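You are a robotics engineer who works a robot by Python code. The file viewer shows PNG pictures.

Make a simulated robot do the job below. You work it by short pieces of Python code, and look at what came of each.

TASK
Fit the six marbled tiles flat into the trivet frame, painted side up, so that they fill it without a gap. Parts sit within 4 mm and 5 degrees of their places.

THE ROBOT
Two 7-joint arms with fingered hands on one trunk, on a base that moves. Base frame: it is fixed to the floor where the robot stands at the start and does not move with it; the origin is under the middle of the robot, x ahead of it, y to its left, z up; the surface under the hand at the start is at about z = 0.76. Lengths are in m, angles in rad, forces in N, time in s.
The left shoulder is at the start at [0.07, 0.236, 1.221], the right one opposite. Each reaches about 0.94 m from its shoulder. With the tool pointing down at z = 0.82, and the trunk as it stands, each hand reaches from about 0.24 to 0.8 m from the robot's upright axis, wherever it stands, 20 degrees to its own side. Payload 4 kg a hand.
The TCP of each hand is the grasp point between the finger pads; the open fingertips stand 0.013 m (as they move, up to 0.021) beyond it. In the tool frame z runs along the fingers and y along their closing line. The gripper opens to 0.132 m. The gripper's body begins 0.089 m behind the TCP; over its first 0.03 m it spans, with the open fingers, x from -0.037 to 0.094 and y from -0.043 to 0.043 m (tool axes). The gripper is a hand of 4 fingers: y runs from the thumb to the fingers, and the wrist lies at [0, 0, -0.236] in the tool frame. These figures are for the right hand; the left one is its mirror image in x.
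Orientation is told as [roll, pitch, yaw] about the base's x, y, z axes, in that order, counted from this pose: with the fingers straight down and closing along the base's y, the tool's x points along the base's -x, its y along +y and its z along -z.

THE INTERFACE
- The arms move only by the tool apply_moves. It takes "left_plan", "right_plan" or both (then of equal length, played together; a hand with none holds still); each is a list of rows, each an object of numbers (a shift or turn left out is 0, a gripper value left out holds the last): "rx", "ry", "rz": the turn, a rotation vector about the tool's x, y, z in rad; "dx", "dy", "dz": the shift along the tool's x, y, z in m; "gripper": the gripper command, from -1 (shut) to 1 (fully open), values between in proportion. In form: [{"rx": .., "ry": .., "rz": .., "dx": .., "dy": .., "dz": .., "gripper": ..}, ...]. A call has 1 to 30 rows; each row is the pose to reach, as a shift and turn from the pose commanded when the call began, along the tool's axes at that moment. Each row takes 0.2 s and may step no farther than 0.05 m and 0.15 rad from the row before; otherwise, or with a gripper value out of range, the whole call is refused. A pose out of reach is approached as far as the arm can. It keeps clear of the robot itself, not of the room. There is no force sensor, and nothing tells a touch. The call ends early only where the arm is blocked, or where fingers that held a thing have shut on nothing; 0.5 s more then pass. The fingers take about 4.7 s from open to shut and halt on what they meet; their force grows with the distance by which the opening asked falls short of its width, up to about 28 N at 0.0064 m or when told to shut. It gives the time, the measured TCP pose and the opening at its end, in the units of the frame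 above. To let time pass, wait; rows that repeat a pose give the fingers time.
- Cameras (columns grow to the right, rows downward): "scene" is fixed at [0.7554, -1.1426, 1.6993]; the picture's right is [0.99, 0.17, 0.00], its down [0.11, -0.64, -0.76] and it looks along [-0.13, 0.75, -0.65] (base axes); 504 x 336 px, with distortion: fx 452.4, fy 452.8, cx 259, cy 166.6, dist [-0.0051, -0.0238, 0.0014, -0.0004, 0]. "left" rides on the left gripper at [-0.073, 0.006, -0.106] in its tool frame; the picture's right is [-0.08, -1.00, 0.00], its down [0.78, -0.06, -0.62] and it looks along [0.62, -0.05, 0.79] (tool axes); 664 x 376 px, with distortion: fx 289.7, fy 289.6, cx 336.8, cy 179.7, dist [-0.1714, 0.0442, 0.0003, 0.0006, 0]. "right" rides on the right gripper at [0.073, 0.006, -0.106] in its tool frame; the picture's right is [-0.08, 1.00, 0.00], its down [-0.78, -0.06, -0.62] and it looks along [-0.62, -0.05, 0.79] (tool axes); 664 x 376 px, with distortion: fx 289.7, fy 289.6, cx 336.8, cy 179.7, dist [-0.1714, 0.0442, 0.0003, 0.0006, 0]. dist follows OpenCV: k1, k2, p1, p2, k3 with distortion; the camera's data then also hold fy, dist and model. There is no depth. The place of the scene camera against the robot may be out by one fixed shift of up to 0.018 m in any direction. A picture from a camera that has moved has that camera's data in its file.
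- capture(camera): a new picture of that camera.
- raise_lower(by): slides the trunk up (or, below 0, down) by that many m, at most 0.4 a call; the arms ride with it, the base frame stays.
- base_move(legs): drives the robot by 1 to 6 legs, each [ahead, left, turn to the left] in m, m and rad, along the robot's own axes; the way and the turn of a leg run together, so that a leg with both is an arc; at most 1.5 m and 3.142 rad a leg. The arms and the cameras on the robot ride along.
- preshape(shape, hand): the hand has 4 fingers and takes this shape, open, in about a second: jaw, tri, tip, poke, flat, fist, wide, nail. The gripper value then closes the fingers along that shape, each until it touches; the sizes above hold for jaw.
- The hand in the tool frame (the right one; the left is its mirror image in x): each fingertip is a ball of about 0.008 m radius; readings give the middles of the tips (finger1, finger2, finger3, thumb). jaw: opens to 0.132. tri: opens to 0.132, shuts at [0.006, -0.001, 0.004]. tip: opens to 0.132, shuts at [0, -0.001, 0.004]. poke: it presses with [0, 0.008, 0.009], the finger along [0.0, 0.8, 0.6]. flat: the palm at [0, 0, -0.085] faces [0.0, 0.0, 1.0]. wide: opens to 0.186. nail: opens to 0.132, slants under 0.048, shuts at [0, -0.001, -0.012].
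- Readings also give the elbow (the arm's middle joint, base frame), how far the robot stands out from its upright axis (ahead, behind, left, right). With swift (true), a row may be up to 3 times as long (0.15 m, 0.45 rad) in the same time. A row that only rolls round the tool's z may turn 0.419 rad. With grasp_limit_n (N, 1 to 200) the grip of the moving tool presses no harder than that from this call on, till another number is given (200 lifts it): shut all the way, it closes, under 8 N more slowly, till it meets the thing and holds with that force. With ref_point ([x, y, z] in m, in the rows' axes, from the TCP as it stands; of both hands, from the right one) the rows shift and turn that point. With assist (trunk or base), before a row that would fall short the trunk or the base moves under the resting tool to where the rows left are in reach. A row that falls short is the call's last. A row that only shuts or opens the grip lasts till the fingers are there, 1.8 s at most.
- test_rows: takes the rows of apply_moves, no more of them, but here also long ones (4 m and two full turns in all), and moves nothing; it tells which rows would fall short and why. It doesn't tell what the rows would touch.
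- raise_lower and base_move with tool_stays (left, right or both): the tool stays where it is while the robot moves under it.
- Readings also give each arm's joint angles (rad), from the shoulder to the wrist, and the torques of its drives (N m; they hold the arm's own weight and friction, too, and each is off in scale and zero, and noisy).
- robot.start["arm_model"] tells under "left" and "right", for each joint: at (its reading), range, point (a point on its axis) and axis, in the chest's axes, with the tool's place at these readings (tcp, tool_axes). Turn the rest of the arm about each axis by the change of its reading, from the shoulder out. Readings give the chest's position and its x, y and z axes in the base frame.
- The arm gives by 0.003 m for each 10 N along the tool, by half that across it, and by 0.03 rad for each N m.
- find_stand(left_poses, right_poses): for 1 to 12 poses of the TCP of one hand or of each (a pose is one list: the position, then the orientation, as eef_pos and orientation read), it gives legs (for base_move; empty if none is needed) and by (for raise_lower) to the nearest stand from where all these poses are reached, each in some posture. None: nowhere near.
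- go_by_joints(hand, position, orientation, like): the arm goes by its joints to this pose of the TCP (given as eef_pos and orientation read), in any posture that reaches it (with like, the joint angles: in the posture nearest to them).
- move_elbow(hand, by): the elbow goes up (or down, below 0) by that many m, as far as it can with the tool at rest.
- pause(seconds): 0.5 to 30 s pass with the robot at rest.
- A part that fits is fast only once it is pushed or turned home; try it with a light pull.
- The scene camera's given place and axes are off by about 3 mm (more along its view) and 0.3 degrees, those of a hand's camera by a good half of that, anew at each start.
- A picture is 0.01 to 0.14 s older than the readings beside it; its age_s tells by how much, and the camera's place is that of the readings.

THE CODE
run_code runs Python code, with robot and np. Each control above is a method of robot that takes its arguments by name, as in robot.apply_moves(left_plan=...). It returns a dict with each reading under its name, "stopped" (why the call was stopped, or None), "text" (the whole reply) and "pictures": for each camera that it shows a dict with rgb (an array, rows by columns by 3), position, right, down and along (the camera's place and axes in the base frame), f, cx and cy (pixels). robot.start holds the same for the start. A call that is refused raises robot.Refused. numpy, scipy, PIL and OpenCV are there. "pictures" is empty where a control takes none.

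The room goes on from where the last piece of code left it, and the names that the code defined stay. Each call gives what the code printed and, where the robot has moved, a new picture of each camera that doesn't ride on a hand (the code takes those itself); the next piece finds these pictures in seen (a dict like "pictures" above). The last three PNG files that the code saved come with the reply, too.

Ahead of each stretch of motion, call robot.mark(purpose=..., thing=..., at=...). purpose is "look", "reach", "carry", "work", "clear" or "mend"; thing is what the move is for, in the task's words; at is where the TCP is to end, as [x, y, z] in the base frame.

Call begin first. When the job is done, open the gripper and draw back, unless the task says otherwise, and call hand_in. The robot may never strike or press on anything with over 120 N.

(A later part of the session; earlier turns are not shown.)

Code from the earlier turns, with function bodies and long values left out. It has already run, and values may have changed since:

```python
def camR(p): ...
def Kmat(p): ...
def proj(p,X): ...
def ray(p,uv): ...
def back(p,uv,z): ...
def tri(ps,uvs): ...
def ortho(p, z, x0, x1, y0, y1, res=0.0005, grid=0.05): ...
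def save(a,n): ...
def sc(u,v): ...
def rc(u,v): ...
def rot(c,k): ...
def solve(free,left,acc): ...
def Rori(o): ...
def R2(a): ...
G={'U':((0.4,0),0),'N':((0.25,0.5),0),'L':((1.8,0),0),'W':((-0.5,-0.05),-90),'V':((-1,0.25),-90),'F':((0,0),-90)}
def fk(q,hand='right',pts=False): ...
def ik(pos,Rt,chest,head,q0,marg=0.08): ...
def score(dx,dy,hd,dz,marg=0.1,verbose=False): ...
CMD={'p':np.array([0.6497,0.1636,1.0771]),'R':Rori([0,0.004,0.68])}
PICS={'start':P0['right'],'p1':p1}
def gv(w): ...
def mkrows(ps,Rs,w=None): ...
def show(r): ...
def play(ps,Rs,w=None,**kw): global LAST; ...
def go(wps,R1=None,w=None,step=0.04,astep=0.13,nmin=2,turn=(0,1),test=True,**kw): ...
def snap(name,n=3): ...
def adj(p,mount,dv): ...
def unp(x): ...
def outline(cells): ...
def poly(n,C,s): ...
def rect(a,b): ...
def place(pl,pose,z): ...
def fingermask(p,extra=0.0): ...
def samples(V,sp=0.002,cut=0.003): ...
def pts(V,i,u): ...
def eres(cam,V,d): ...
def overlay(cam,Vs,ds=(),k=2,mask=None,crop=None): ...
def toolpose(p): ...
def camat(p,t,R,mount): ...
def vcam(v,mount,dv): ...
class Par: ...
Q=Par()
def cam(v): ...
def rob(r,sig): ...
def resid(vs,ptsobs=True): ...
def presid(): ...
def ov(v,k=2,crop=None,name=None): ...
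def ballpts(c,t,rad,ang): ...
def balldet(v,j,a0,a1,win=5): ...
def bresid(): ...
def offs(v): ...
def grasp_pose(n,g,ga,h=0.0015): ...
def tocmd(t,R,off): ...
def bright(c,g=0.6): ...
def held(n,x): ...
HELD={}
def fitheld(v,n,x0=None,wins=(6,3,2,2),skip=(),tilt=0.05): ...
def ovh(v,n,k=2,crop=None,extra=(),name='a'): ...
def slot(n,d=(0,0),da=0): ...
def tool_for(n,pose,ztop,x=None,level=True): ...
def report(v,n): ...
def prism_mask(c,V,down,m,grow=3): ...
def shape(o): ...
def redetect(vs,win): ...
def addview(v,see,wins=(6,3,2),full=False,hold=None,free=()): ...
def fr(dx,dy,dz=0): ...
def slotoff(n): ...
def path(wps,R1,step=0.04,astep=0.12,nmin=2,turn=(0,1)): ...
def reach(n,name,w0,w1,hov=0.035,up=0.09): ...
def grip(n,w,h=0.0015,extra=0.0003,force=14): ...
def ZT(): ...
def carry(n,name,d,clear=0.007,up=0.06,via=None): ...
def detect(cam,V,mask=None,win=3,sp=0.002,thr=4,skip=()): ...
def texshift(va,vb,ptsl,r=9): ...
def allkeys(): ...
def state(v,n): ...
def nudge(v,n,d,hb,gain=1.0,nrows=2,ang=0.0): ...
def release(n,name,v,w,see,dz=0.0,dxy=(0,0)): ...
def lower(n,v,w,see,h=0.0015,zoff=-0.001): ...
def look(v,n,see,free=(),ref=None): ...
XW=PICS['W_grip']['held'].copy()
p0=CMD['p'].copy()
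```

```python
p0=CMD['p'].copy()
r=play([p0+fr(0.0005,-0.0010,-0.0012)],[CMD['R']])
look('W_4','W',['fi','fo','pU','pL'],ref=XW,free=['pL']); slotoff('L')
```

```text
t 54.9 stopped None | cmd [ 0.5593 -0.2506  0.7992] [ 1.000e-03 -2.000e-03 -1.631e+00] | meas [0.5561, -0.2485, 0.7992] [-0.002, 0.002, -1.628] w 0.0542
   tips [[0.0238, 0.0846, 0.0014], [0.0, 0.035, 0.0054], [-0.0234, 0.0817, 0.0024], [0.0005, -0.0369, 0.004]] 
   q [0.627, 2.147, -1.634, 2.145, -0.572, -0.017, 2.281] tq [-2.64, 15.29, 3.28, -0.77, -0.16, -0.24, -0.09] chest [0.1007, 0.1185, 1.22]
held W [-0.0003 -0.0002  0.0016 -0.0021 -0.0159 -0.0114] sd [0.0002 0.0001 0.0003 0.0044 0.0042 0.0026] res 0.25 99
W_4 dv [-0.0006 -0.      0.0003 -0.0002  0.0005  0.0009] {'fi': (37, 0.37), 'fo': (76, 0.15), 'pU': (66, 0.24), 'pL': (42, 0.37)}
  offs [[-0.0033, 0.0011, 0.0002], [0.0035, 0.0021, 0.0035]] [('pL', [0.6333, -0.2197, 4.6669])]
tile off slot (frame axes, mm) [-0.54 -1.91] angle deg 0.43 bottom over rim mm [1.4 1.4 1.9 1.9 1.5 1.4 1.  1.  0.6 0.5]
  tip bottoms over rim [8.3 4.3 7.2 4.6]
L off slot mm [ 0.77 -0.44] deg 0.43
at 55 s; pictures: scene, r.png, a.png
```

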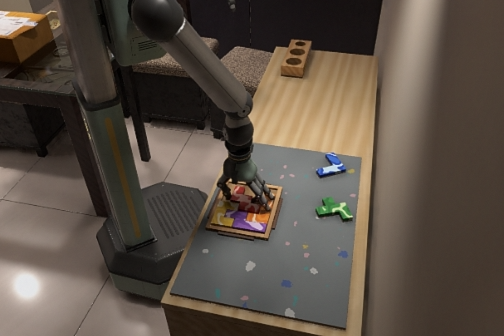

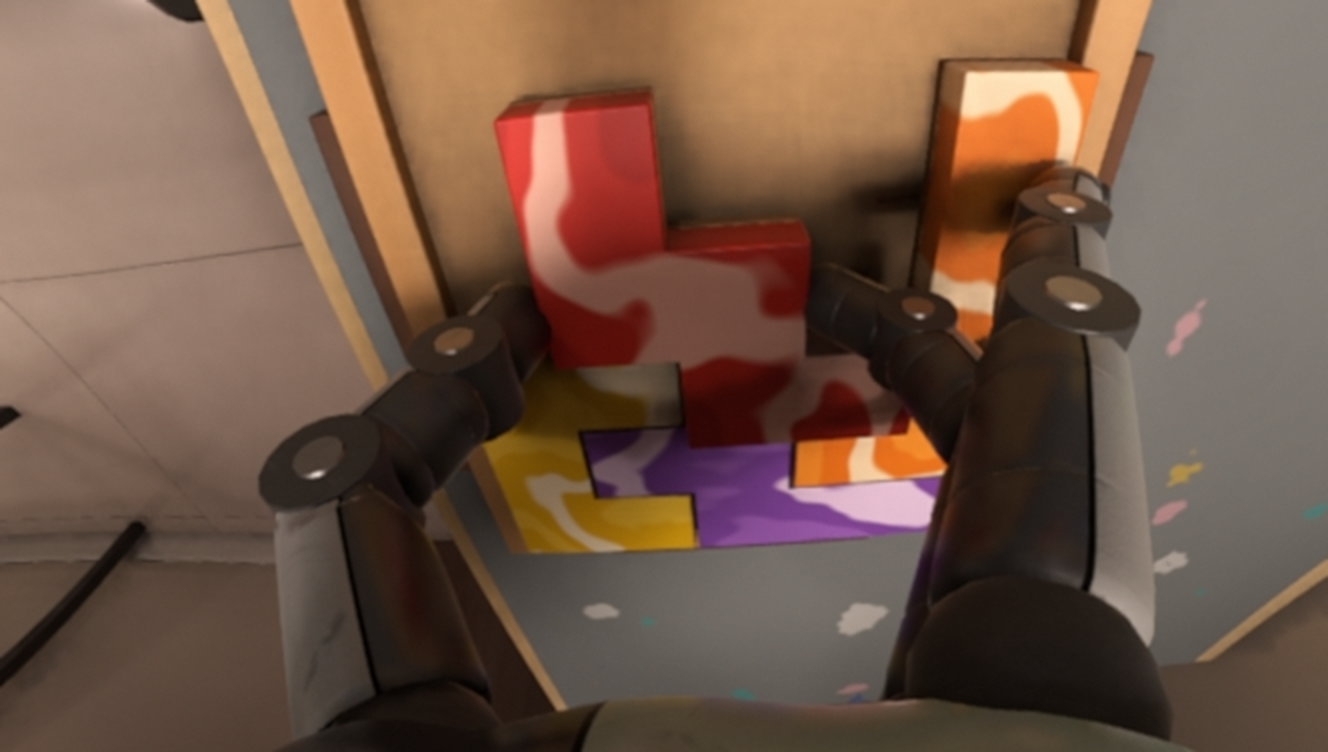

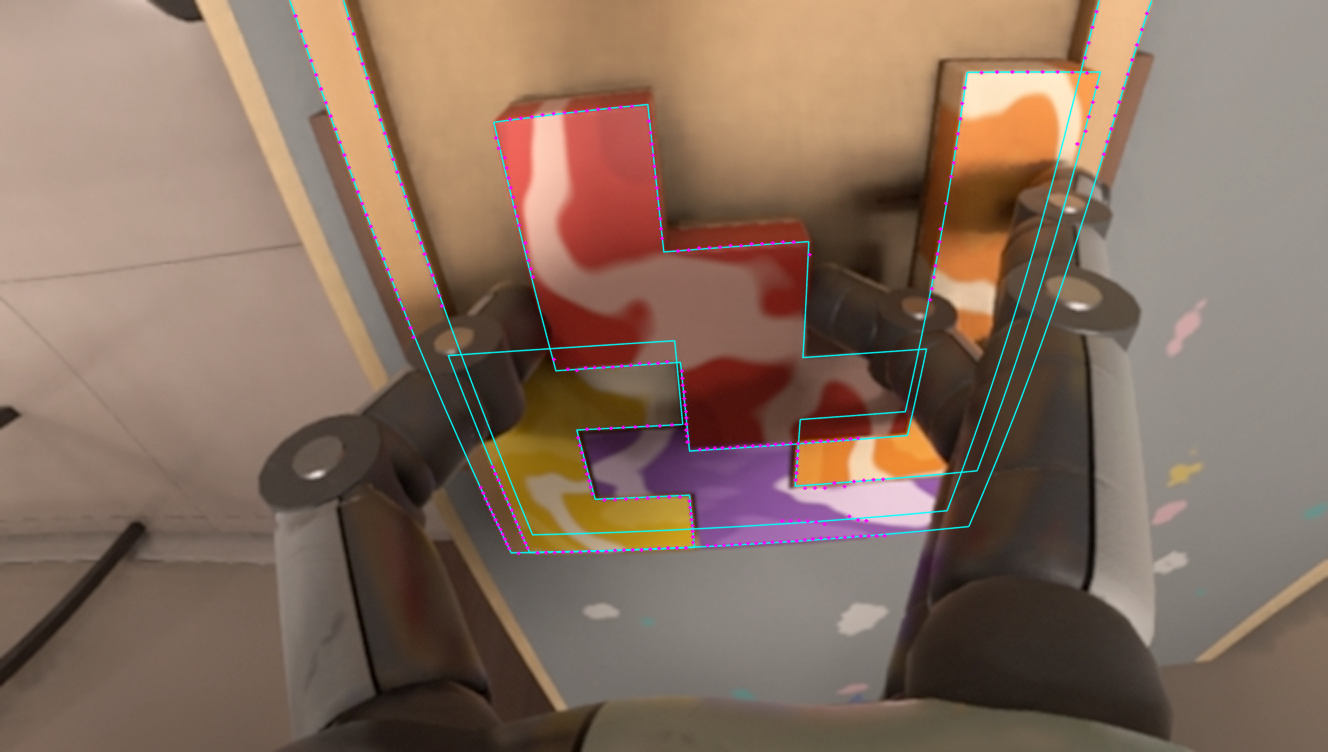

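```python
release('W','red tile','W_4',0.066,['fi','fo','pU','pL'])
addview('W_rel',['fi','fo','pU','pL','pW'],free=['pW','pL'],wins=(2,1.5)); slotoff('W'); slotoff('L')
```

```text
t 56.4 stopped None | cmd [ 0.5593 -0.2506  0.7992] [ 1.000e-03 -2.000e-03 -1.631e+00] | meas [0.5545, -0.2489, 0.7985] [-0.003, 0.002, -1.628] w 0.0654
   tips [[0.0226, 0.0928, -0.0042], [0.0005, 0.0403, 0.0052], [-0.0225, 0.0987, -0.0087], [-0.0002, -0.0414, 0.0046]] 
   q [0.627, 2.147, -1.634, 2.143, -0.574, -0.016, 2.281] tq [-2.43, 13.42, 4.29, 0.18, -0.07, 0.01, -0.07] chest [0.1007, 0.1183, 1.22]
W_rel dv [ 0.0001 -0.0002  0.0006 -0.      0.0007  0.0007] {'fi': (36, 0.36), 'fo': (85, 0.2), 'pU': (86, 0.26), 'pL': (66, 0.35), 'pW': (73, 0.68)}
  offs [[-0.0034, 0.0005, 0.0001], [0.0036, 0.0033, 0.0026]] [('pW', [0.5712, -0.2482, -0.0547])]
W off slot mm [-0.19 -2.03] deg -0.1
W_rel dv [ 0.0001 -0.0002  0.0006 -0.0003  0.0006  0.0007] {'fi': (35, 0.33), 'fo': (84, 0.18), 'pU': (86, 0.25), 'pL': (65, 0.3), 'pW': (68, 0.41)}
  offs [[-0.0034, 0.0005, 0.0001], [0.0033, 0.0032, 0.0027]] [('pW', [0.5712, -0.2483, -0.0534]), ('pL', [0.6333, -0.2197, 4.6672])]
W off slot mm [-0.17 -2.2 ] deg -0.03
L off slot mm [ 0.75 -0.44] deg 0.45
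at 56 s; pictures: scene, r.png, a.png
```

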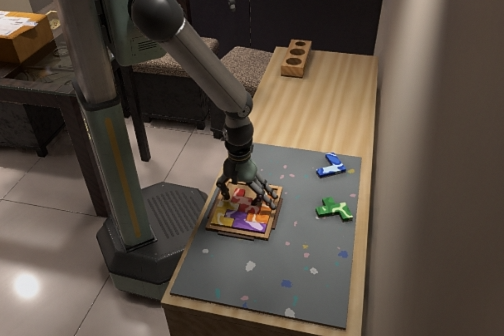

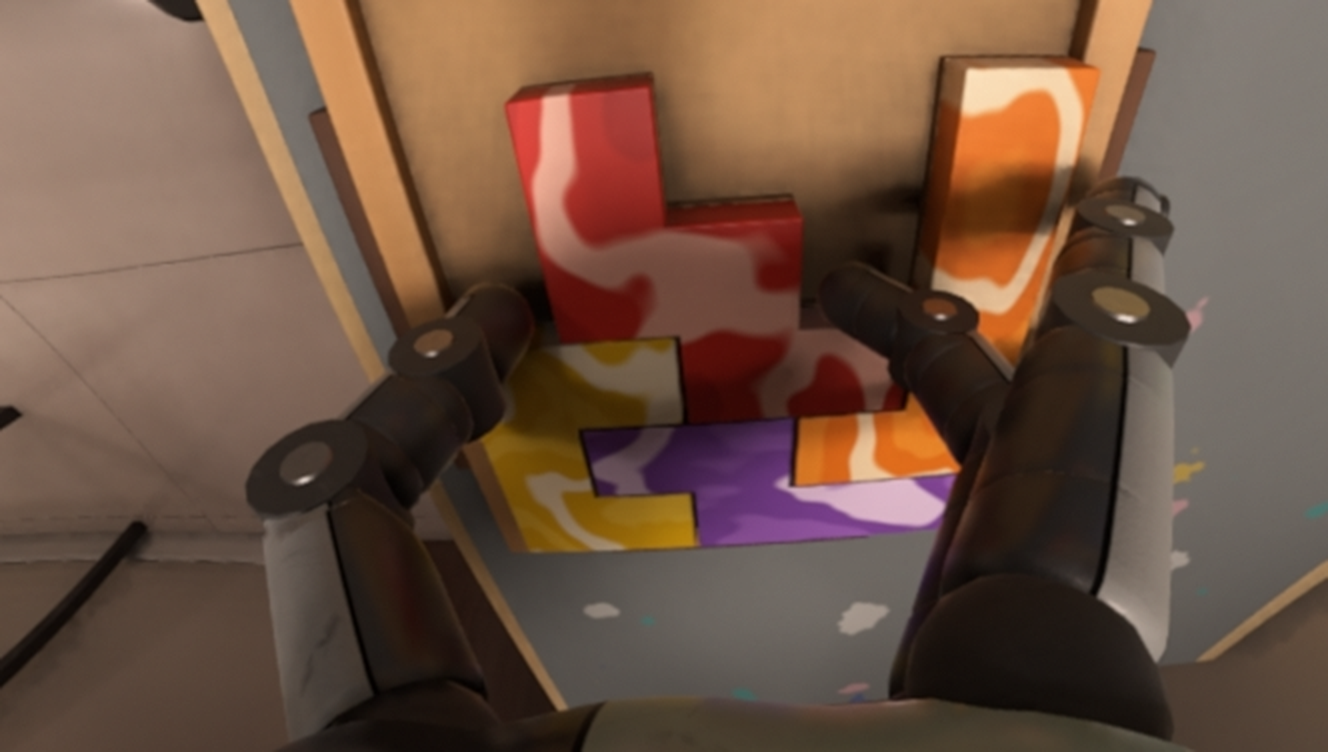

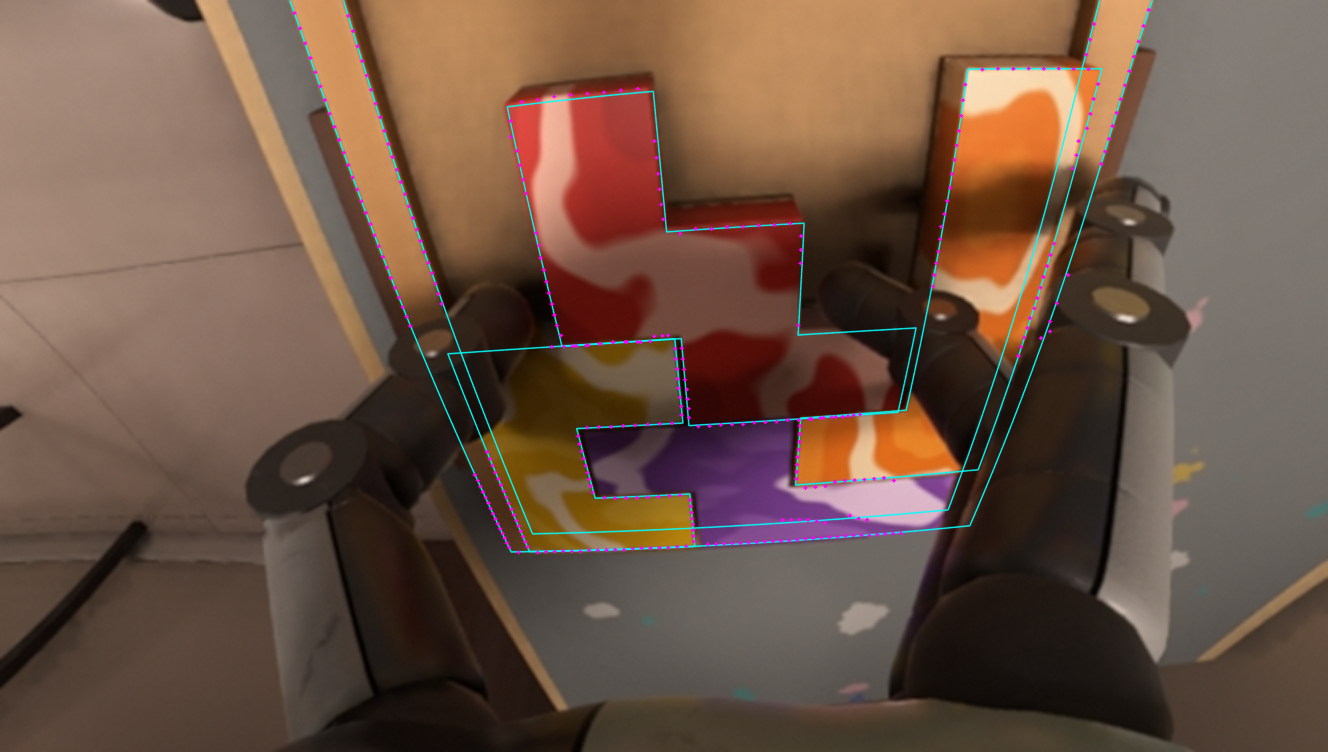

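```python
c=cam('start'); ax=np.array([np.cos(Q['FP'][2]),np.sin(Q['FP'][2])])
b=back(c,[rc(208,268),rc(280,267),rc(350,264)],0.0); print('baseboard foot',b.round(3).tolist(),(b[:,:2]@ax).round(3))
b=back(c,[rc(450,496),rc(700,497),rc(940,487)],0.765); print('table edge',b.round(3).tolist(),(b[:,:2]@ax).round(3))
G['V']=((-1,0.27),-90); G['F']=((0,0),-90)
for n in 'VF':
    t,R=grasp_pose(n,*G[n]); ext=np.array([[-0.031,0.111,-0.012],[0.031,0.111,-0.012],[-0.04,0.085,-0.1]])@R.T+t
    print(n,t.round(3),ext.round(3).tolist(),(ext[:,:2]@ax).round(3))
save(overlay(bright(c),[],[],k=6,crop=(60,60,260,190)),'a.png')
```

```text
baseboard foot [[0.916, -1.545, 0.0], [0.938, -1.331, 0.0], [0.952, -1.135, 0.0]] [0.996 1.007 1.011]
table edge [[0.893, -0.608, 0.765], [0.911, -0.317, 0.765], [0.923, -0.036, 0.765]] [0.924 0.926 0.924]
V [ 0.798 -0.056  0.786] [[0.91, -0.029, 0.798], [0.88, 0.025, 0.798], [0.892, -0.05, 0.886]] [0.91  0.878 0.893]
F [ 0.814 -0.232  0.786] [[0.928, -0.218, 0.798], [0.904, -0.161, 0.798], [0.908, -0.237, 0.886]] [0.938 0.912 0.919]
at 56 s; pictures: a.png
```

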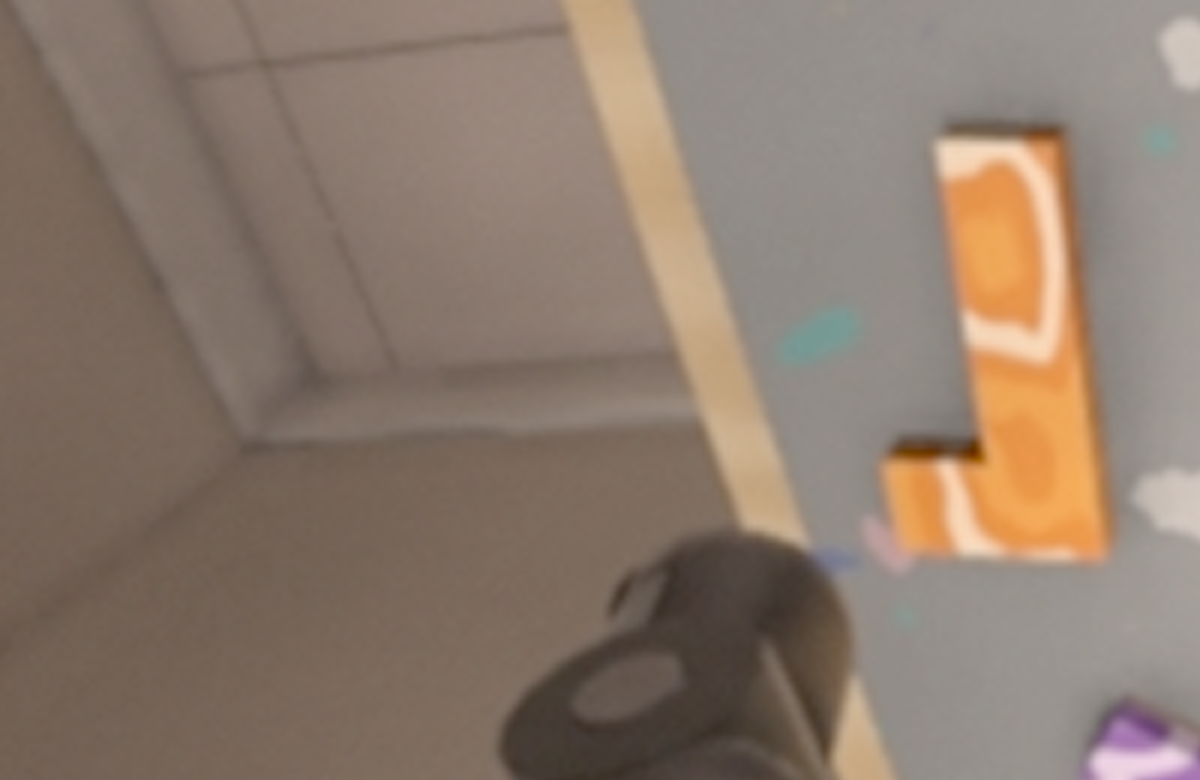

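```python
f6=lambda u,v:((u+.5)/6-.5+60,(v+.5)/6-.5+60)
b=back(c,[f6(315,375),f6(500,363),f6(670,353)],0.0); print('baseboard foot',b.round(3).tolist(),(b[:,:2]@ax).round(3))
for z in (0.07,0.08,0.1): 
    b=back(c,[f6(245,445),f6(690,420)],z); print(z,'baseboard top',b.round(3).tolist(),(b[:,:2]@ax).round(3))
c2=cam('L_hover'); b=back(c2,[rc(243,302),rc(350,287)],0.0); print('foot 2',b.round(3).tolist(),(b[:,:2]@ax).round(3))
X,e=tri([c,c2,cam('L_up')],[f6(245,445),rc(221,333),rc(220,336)]); print(X,X[:2]@ax,e)
```

```text
baseboard foot [[0.859, -1.458, 0.0], [0.871, -1.279, 0.0], [0.881, -1.124, 0.0]] [0.935 0.938 0.94 ]
0.07 baseboard top [[0.882, -1.491, 0.07], [0.908, -1.082, 0.07]] [0.96  0.964]
0.08 baseboard top [[0.878, -1.48, 0.08], [0.903, -1.075, 0.08]] [0.955 0.959]
0.1 baseboard top [[0.869, -1.459, 0.1], [0.894, -1.061, 0.1]] [0.945 0.949]
foot 2 [[0.859, -1.459, 0.0], [0.89, -1.201, 0.0]] [0.935 0.952]
Traceback (most recent call last):
  File "code51", line 7, in <module>
    X,e=tri([c,c2,cam('L_up')],[f6(245,445),rc(221,333),rc(220,336)]); print(X,X[:2]@ax,e)
                  ~~~^^^^^^^^
  File "code14", line 37, in cam
    def cam(v): return vcam(v,Q['mount'],Q['vscene' if v.startswith('scene') else 'v'+v])
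                                         ~^^^^^^^^^^^^^^^^^^^^^^^^^^^^^^^^^^^^^^^^^^^^^^
  File "code14", line 26, in __getitem__
    def __getitem__(s,k): return s.v[k] if len(s.v[k])>1 else s.v[k][0]
                                               ~~~^^^
KeyError: 'vL_up'
at 56 s; pictures: none, as the robot has not moved
```

```python
G['F']=((0,0),90)
r=reach('V','blue tile',0.066,0.102,hov=0.03,up=0.07)
p=snap('V_hover'); addview('V_hover',['tV','tF'],wins=(6,3,2),free=['tV']); ov('V_hover',name='r')
print('want',grasp_pose('V',*G['V'])[0],'is',cam('V_hover')['T'][0],Q['tV'])
```

```text
12 every row is in reach
right fingertips at the last pose, as now bent (base frame): [[0.868, 0.009, 0.82], [0.834, -0.036, 0.811], [0.896, -0.028, 0.825], [0.761, -0.076, 0.812]]
t 59.3 stopped None | cmd [ 0.7996 -0.0561  0.8159] [-1.000e-03 -2.000e-03 -1.067e+00] | meas [0.7985, -0.0572, 0.8147] [0.001, -0.001, -1.065] w 0.1014
   tips [[0.0232, 0.1013, -0.0116], [0.0004, 0.0596, 0.0054], [-0.0233, 0.1035, -0.0119], [0.0007, -0.0596, 0.0035]] 
   q [0.869, 1.368, -0.997, 1.459, -1.436, -0.119, 1.789] tq [9.62, 12.59, 8.35, 1.4, 0.06, -0.07, 0.07] chest [0.1007, 0.1191, 1.2211]
V_hover dv [ 0.0002 -0.0003  0.0007  0.      0.0002  0.0005] {'tV': (94, 0.36), 'tF': (100, 0.29)}
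  offs [[-0.0006, -0.0015, -0.0001], [0.0025, -0.0014, 0.0024]] [('tV', [0.8279, -0.0476, 0.5044])]
want [ 0.79775553 -0.0550078   0.78615572] is [ 0.79897237 -0.05763335  0.81576443] [ 0.82792685 -0.04760357  0.50436247]
at 59 s; pictures: scene, r.png
```

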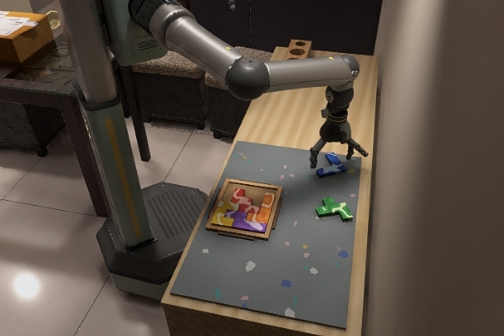

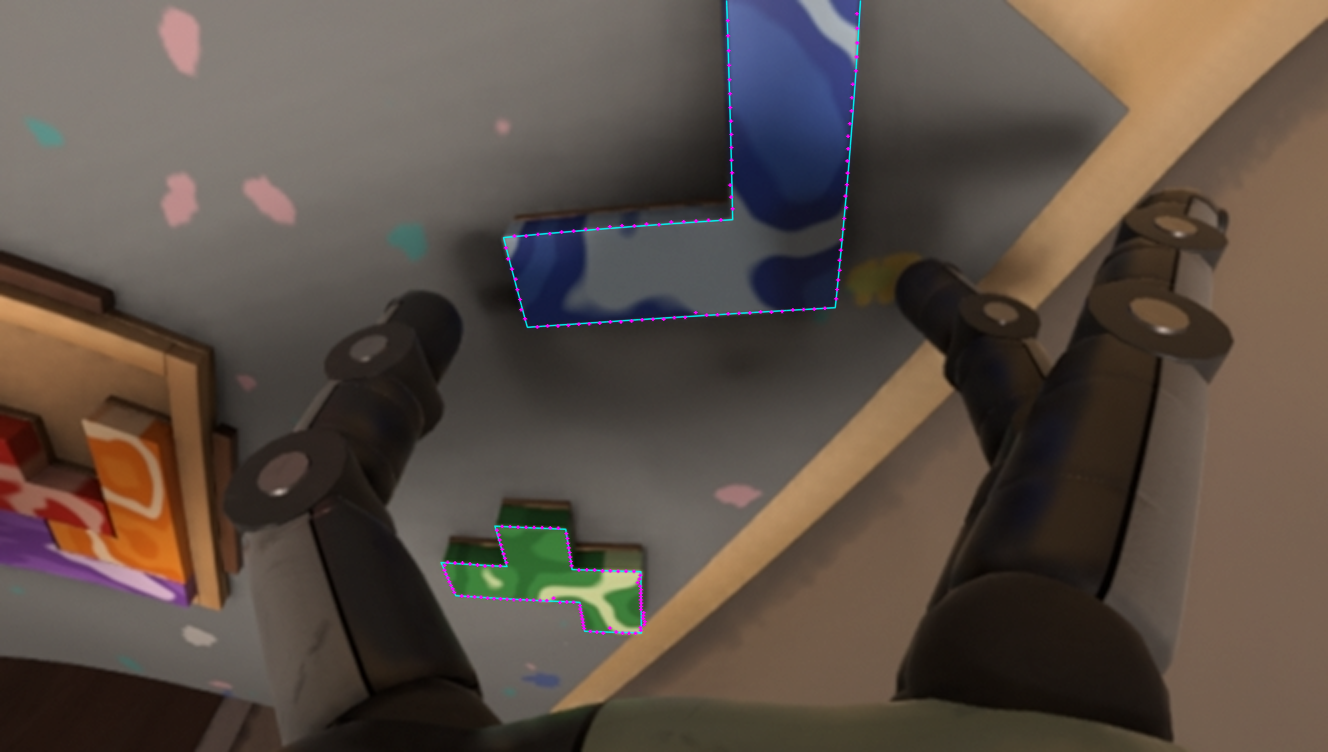

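```python
lower('V','V_hover',0.099,['tV','tF'],h=0.0014,zoff=-0.0006)
```

```text
t 60.6 stopped None | cmd [ 0.7988 -0.0542  0.7867] [-0.002 -0.002 -1.067] | meas [0.7979, -0.0543, 0.7871] [0.001, -0.001, -1.065] w 0.0983
   tips [[0.023, 0.0997, -0.0091], [0.0, 0.0575, 0.005], [-0.0231, 0.1032, -0.0129], [0.0008, -0.059, 0.0041]] 
   q [0.824, 1.344, -1.014, 1.438, -1.37, -0.133, 1.782] tq [10.1, 13.49, 8.14, 1.44, 0.11, 0.1, -0.08] chest [0.1009, 0.1194, 1.2211]
V_at dv [-0.0005  0.0007  0.0001  0.0004  0.0003 -0.0002] {'tV': (95, 0.43), 'tF': (81, 0.32)}
  offs [[-0.0017, 0.0004, 0.0007], [0.0029, -0.0032, 0.0014]] []
err in tool axes mm [ 1.34  0.02 -1.3 ] rot [-0.0026 -0.0008 -0.0007]
at 61 s; pictures: scene, r.png
```

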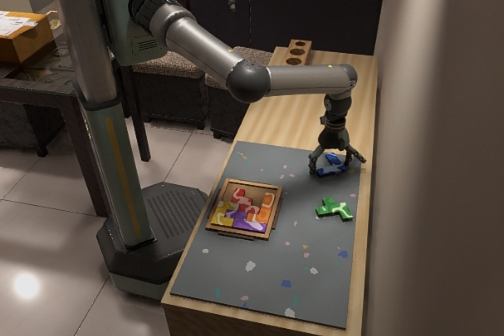

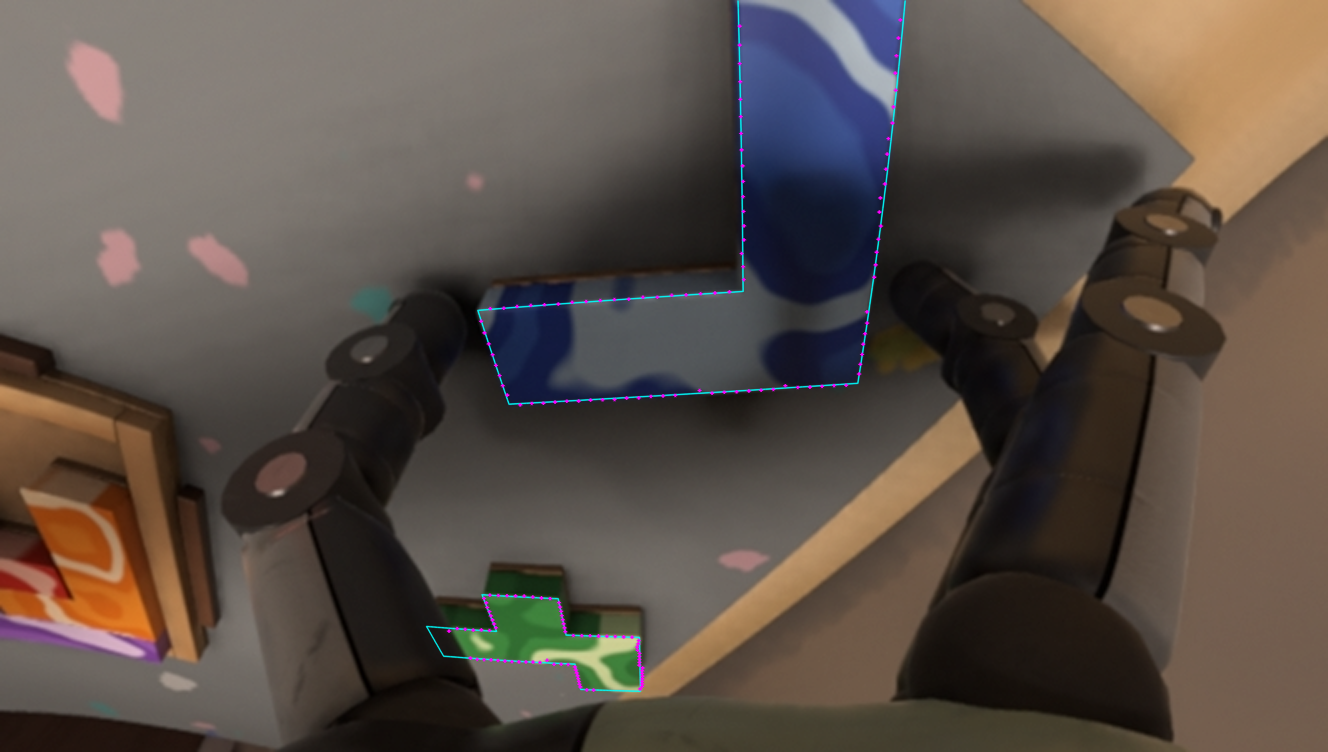

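```python
grip('V',0.0983,h=0.0013,force=15)
```

```text
t 62.3 stopped None | cmd [ 0.7995 -0.0554  0.7853] [-0.002 -0.002 -1.067] | meas [0.7985, -0.0547, 0.7847] [0.001, -0.001, -1.065] w 0.0812
   tips [[0.0235, 0.0945, -0.0062], [-0.0006, 0.0479, 0.0048], [-0.0234, 0.0945, -0.0046], [-0.0001, -0.0526, 0.0031]] 
   q [0.82, 1.342, -1.016, 1.431, -1.365, -0.133, 1.777] tq [10.55, 12.47, 7.85, 1.32, 0.22, -0.03, -0.07] chest [0.1009, 0.1194, 1.221]
held V [ 0.0001 -0.002   0.0006  0.0046 -0.0091  0.0051] sd [0.0002 0.0001 0.0003 0.0032 0.004  0.0023] res 0.3 122
at 62 s; pictures: scene, r.png
```

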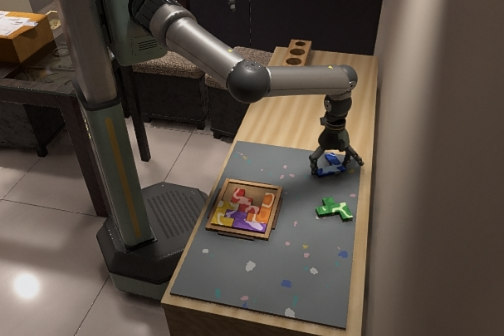

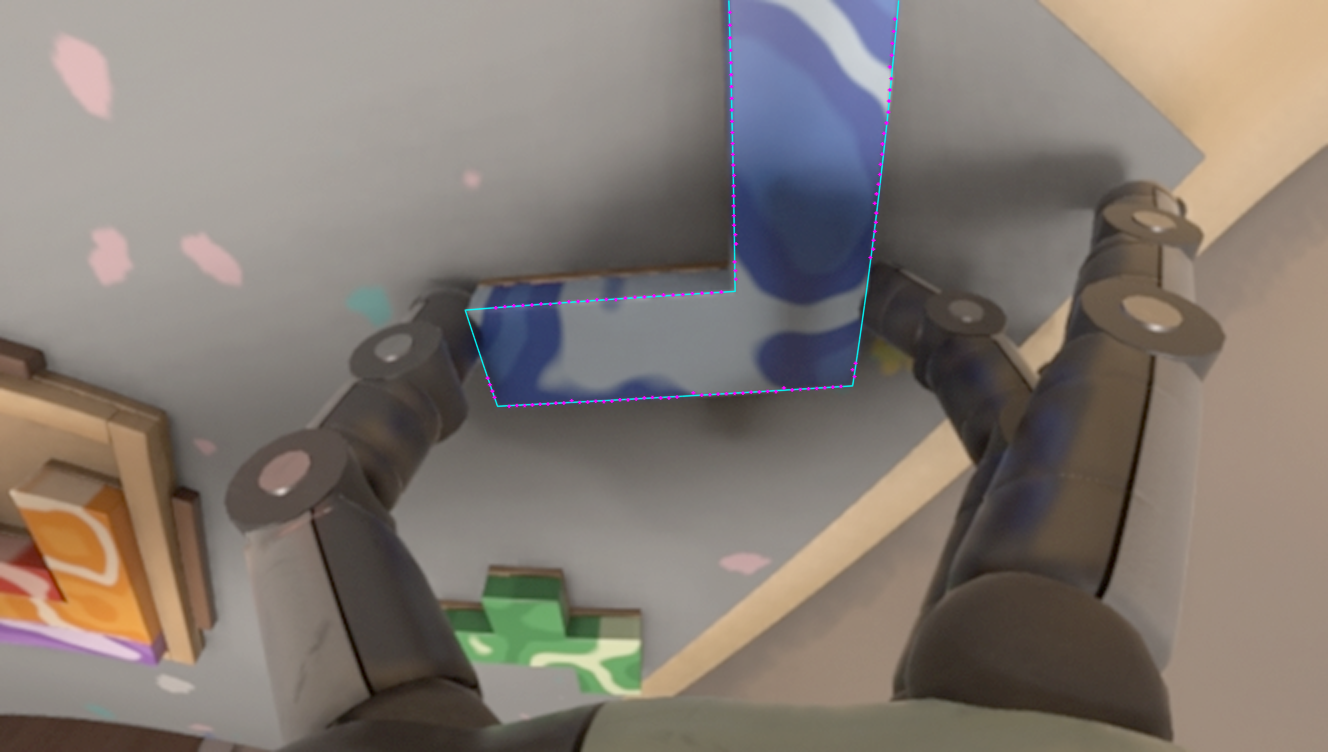

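```python
t,R=tool_for('V',slot('V'),ZT()+0.004,level=False)
robot.mark(purpose='carry',thing='blue tile',at=t.tolist())
r=go([CMD['p']+[0,0,0.016]],step=0.008,test=False)
p=snap('V_up'); fitheld('V_up','V',tilt=0.05); fitheld('V_grip','V',tilt=0.05)
```

```text
t 63.4 stopped None | cmd [ 0.7995 -0.0554  0.8013] [-0.002 -0.002 -1.067] | meas [0.7951, -0.0545, 0.8014] [0.002, -0.001, -1.069] w 0.0872
   tips [[0.0237, 0.0856, -0.0004], [-0.0006, 0.0479, 0.0048], [-0.0233, 0.0781, 0.0024], [0.0001, -0.0523, 0.0038]] 
   q [0.841, 1.356, -0.998, 1.456, -1.405, -0.127, 1.792] tq [10.56, 11.88, 8.24, 0.75, -0.05, -0.07, -0.13] chest [0.1009, 0.1194, 1.221]
held V [ 0.0003 -0.001   0.0001  0.0147 -0.0322  0.0057] sd [0.0002 0.0001 0.0003 0.0038 0.0053 0.0023] res 0.3 121
held V [-0.0001 -0.0019  0.001   0.0084 -0.0224  0.0066] sd [0.0002 0.0001 0.0003 0.0037 0.0049 0.0023] res 0.24 123
at 63 s; pictures: scene, r.png
```

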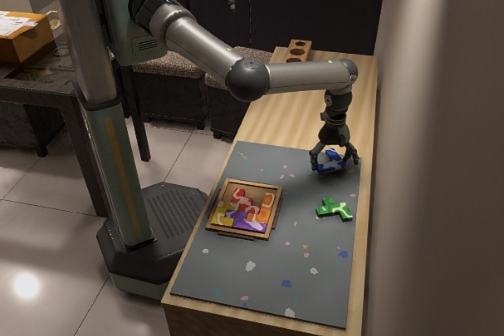

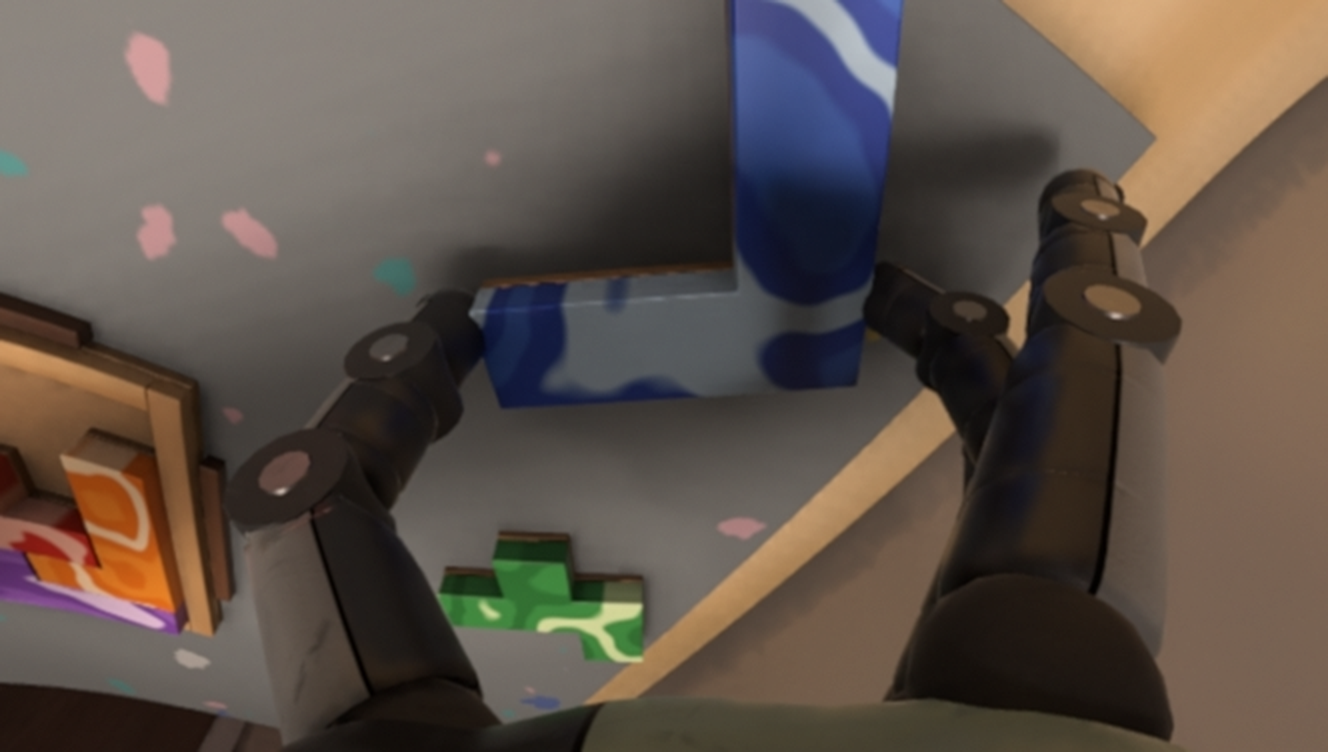

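```python
HELD['V']=PICS['V_up']['held'].copy(); HELD['V'][3:5]=[0.005,-0.012]
OFF=(np.array([-0.0025,0.0003,0.0]),np.array([0.003,0.0015,0.0]))
r=carry('V','blue tile',(-0.0004,-0.0003),clear=0.008,up=0.05)
look('V_over','V',['fi','fo','pW','pL'])
```

```text
30 every row is in reach
right fingertips at the last pose, as now bent (base frame): [[0.456, -0.211, 0.812], [0.496, -0.19, 0.807], [0.467, -0.166, 0.809], [0.595, -0.195, 0.81]]
t 69.6 stopped None | cmd [ 0.5454 -0.193   0.8131] [-0.002  0.003  1.523] | meas [0.543, -0.1923, 0.8116] [-0.001, -0.004, 1.517] w 0.0901
   tips [[0.0237, 0.0856, -0.0004], [-0.0006, 0.0479, 0.0048], [-0.0233, 0.0781, 0.0024], [-0.0003, -0.0527, 0.0029]] 
   q [0.625, 2.133, -1.527, 2.299, -0.661, -0.115, -0.719] tq [-1.63, 13.48, 3.59, 1.22, -0.03, -0.14, 0.01] chest [0.0997, 0.1188, 1.2211]
held V [-0.0001 -0.0014 -0.0005  0.0076 -0.0048 -0.0025] sd [0.0002 0.0001 0.0003 0.0032 0.0037 0.0021] res 0.22 123
V_over dv [ 0.0005  0.0004  0.0005 -0.0007 -0.0003  0.001 ] {'fi': (8, 0.12), 'fo': (56, 0.2), 'pW': (33, 0.6), 'pL': (49, 0.59)}
  offs [[-0.0018, 0.0001, -0.0004], [0.0053, 0.0006, -0.0053]] []
tile off slot (frame axes, mm) [ 0.82 -0.09] angle deg 0.16 bottom over rim mm [16.9 16.1 15.5 15.7 16.1 16.6]
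  tip bottoms over rim [23.4 18.3 20.8 19. ]
at 70 s; pictures: scene, r.png, a.png
```

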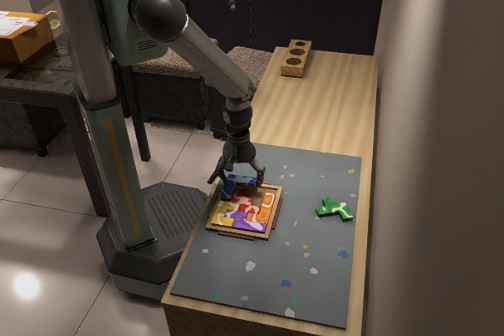

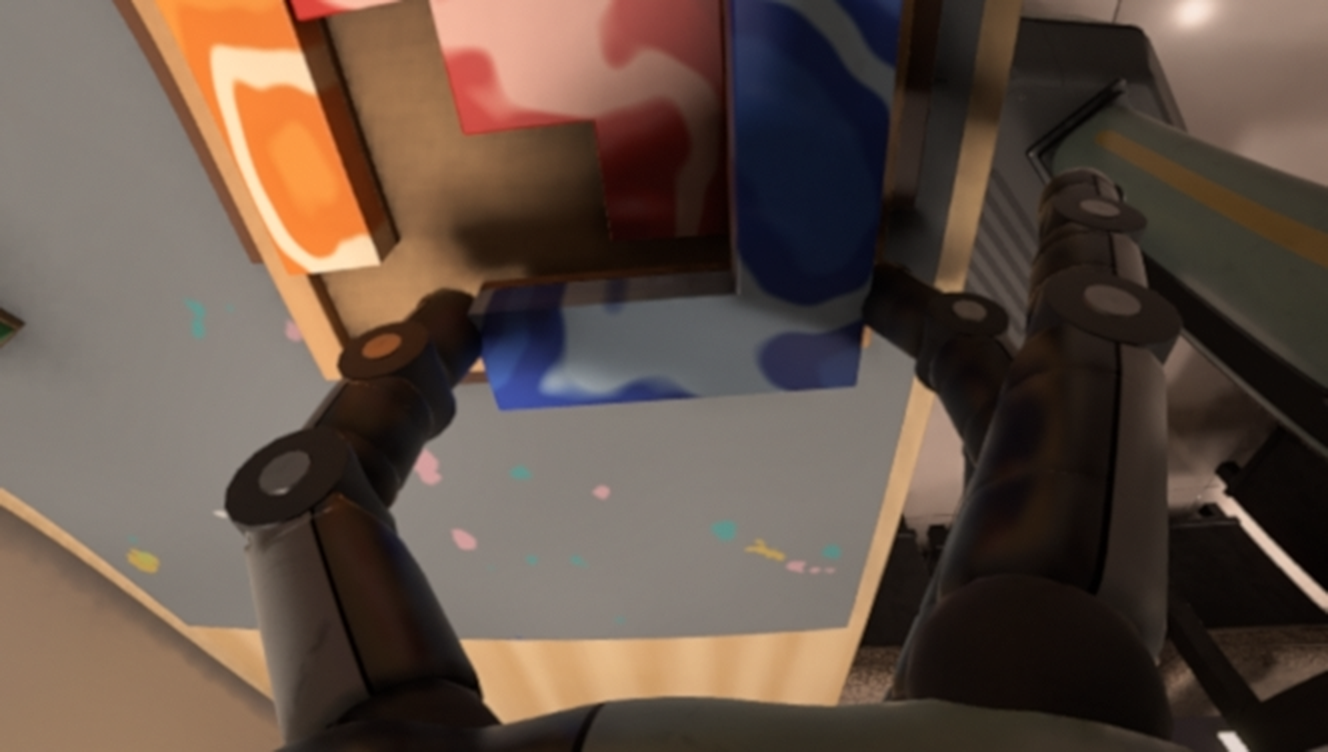

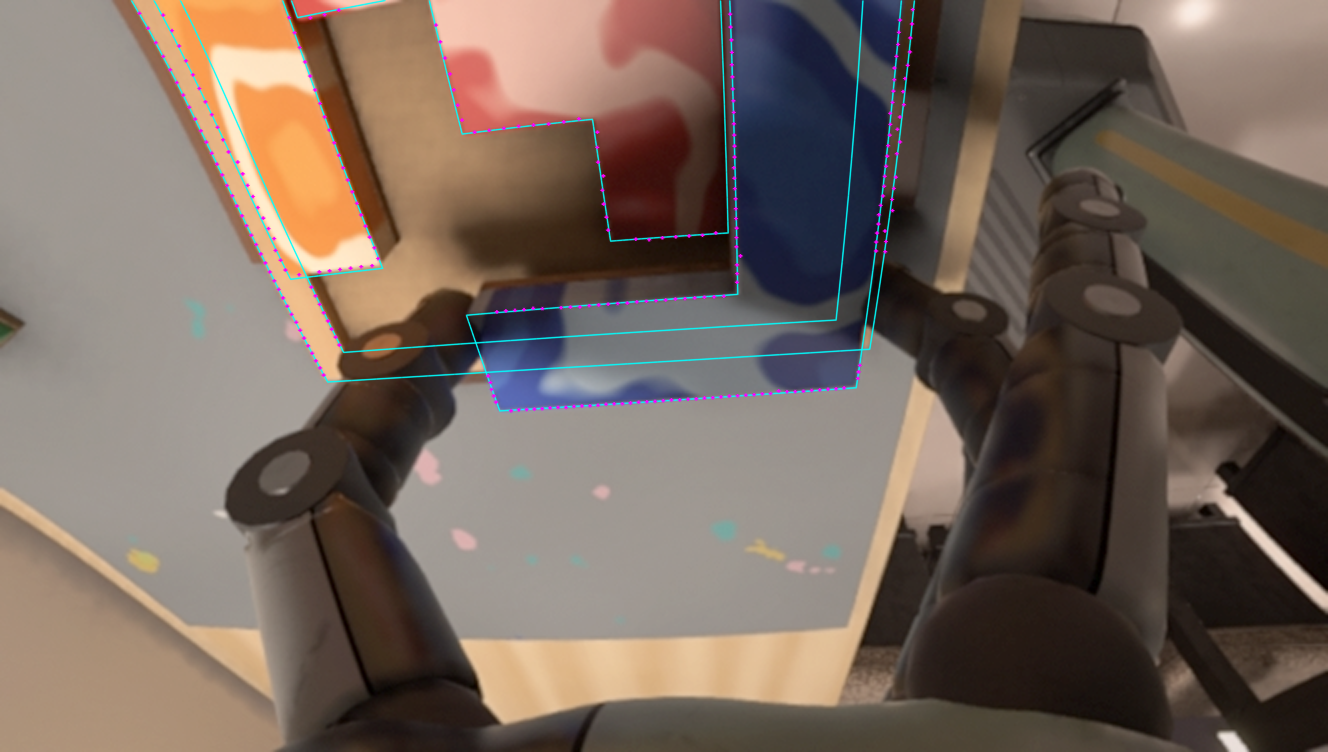

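```python
addview('V_over',['fi','fo','pW','pL'],wins=(2,1.5),hold='V'); 
for win in (2,1.5):
    vs=['W_4','W_rel','V_over']; redetect(vs,win); Q.solve(['v'+v for v in vs]+['pW','pL'],lambda:resid(vs))
slotoff('W'); slotoff('L'); report('V_over','V')
nudge('V_over','V',(-0.0008,0.0001),0.0098,nrows=3)
look('V_2','V',['fi','fo','pW','pL'])
```

```text
held V [ 0.0004 -0.0018 -0.0013 -0.0004  0.0042 -0.0126] sd [0.0003 0.0001 0.0003 0.0033 0.0044 0.0025] res 0.48 124
V_over dv [ 0.0005  0.0004  0.0006 -0.0007 -0.0001  0.0008] {'fi': (8, 0.12), 'fo': (55, 0.2), 'pW': (31, 0.51), 'pL': (45, 0.41)}
  offs [[-0.0018, 0.0001, -0.0003], [0.0052, 0.0008, -0.0055]] []
W off slot mm [-0.22 -2.25] deg -0.06
L off slot mm [ 0.74 -0.44] deg 0.39
tile off slot (frame axes, mm) [ 1.39 -0.71] angle deg 0.73 bottom over rim mm [17.  17.  17.2 17.2 17.1 17.1]
  tip bottoms over rim [23.5 18.3 20.8 19. ]
nudge mm [-2.19  0.81] -7.27 deg -0.73
t 70.3 stopped None | cmd [ 0.5433 -0.1921  0.8058] [-0.002  0.003  1.511] | meas [0.5412, -0.1928, 0.8065] [0.0, 0.005, 1.509] w 0.0901
   tips [[0.0237, 0.0856, -0.0004], [-0.0006, 0.0479, 0.0048], [-0.0233, 0.0781, 0.0024], [-0.0003, -0.0527, 0.0029]] 
   q [0.62, 2.114, -1.539, 2.297, -0.656, -0.141, -0.705] tq [-1.7, 13.64, 3.82, 1.17, -0.04, -0.02, -0.11] chest [0.0997, 0.1189, 1.2211]
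held V [ 0.0013 -0.0023 -0.0025 -0.0002  0.0134 -0.0092] sd [0.0003 0.0001 0.0004 0.0038 0.0038 0.0026] res 0.33 118
V_2 dv [ 0.0004  0.0005  0.0001 -0.0006 -0.0003  0.0009] {'fi': (9, 0.19), 'fo': (54, 0.13), 'pW': (53, 0.55), 'pL': (50, 0.54)}
  offs [[-0.002, -0.0003, 0.0006], [-0.0018, 0.002, -0.0012]] []
tile off slot (frame axes, mm) [-0.68 -1.09] angle deg 0.06 bottom over rim mm [11.6 11.7 13.3 13.3 12.2 12.1]
  tip bottoms over rim [17.4 12.1 14.4 12.7]
at 70 s; pictures: scene, r.png, a.png
```

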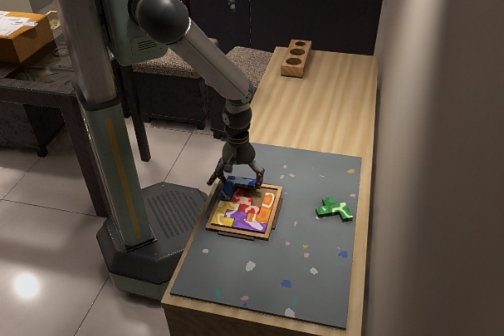

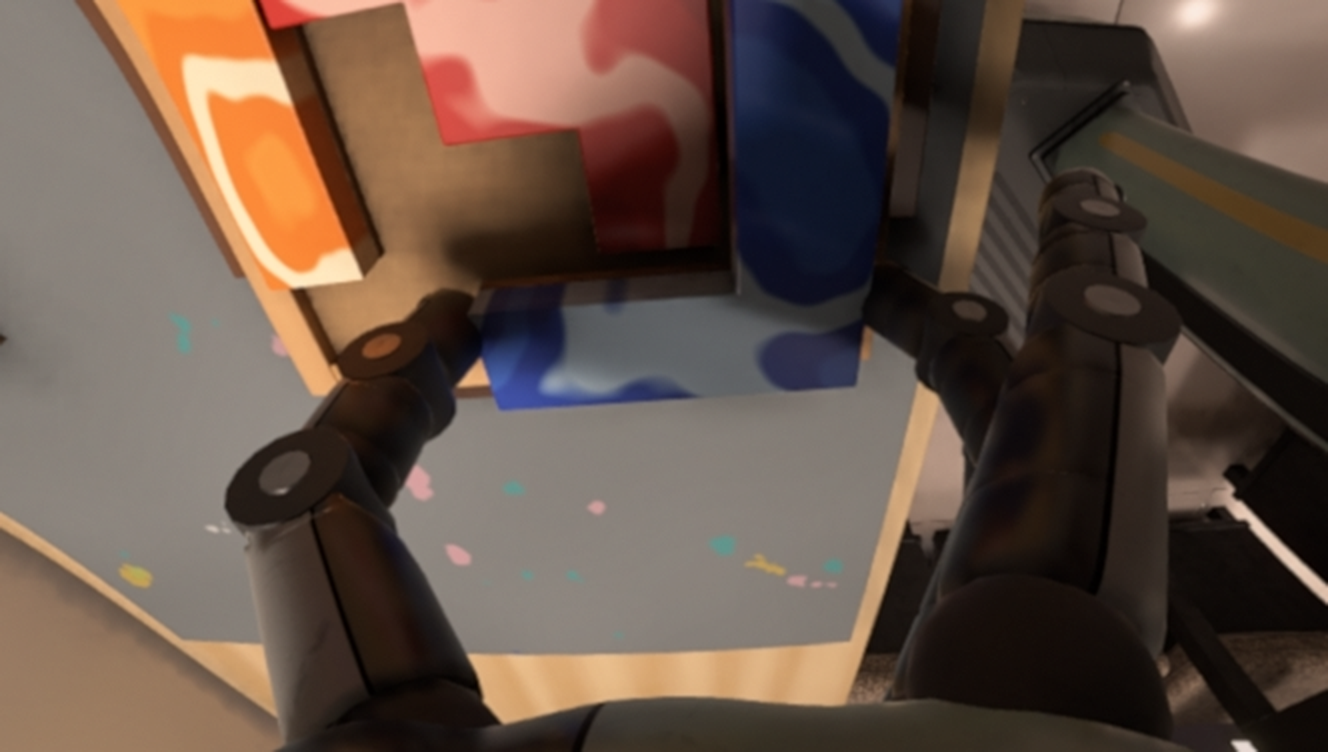

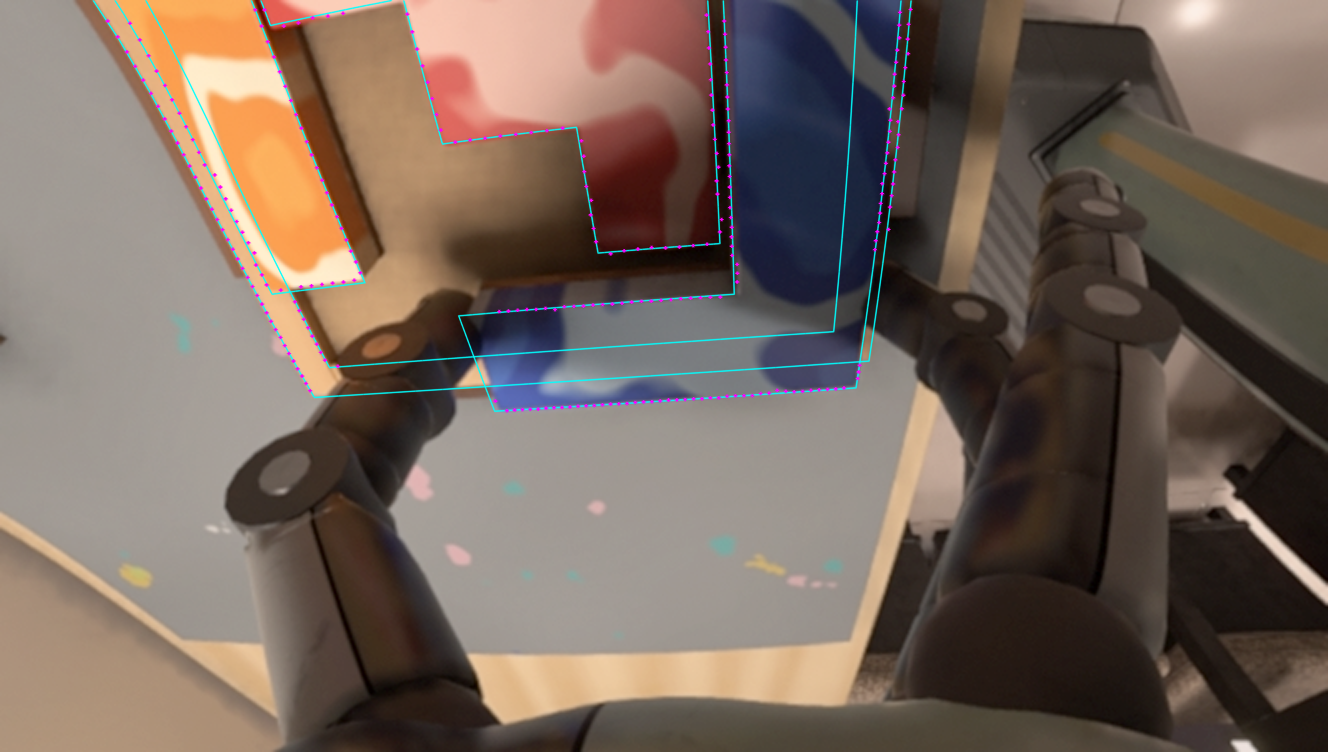

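```python
from scipy.ndimage import gaussian_filter
from matplotlib.path import Path as MPath
```

```text
Traceback (most recent call last):
  File "code58", line 3, in <module>
    from matplotlib.path import Path as MPath
ModuleNotFoundError: No module named 'matplotlib'
at 70 s; pictures: none, as the robot has not moved
```

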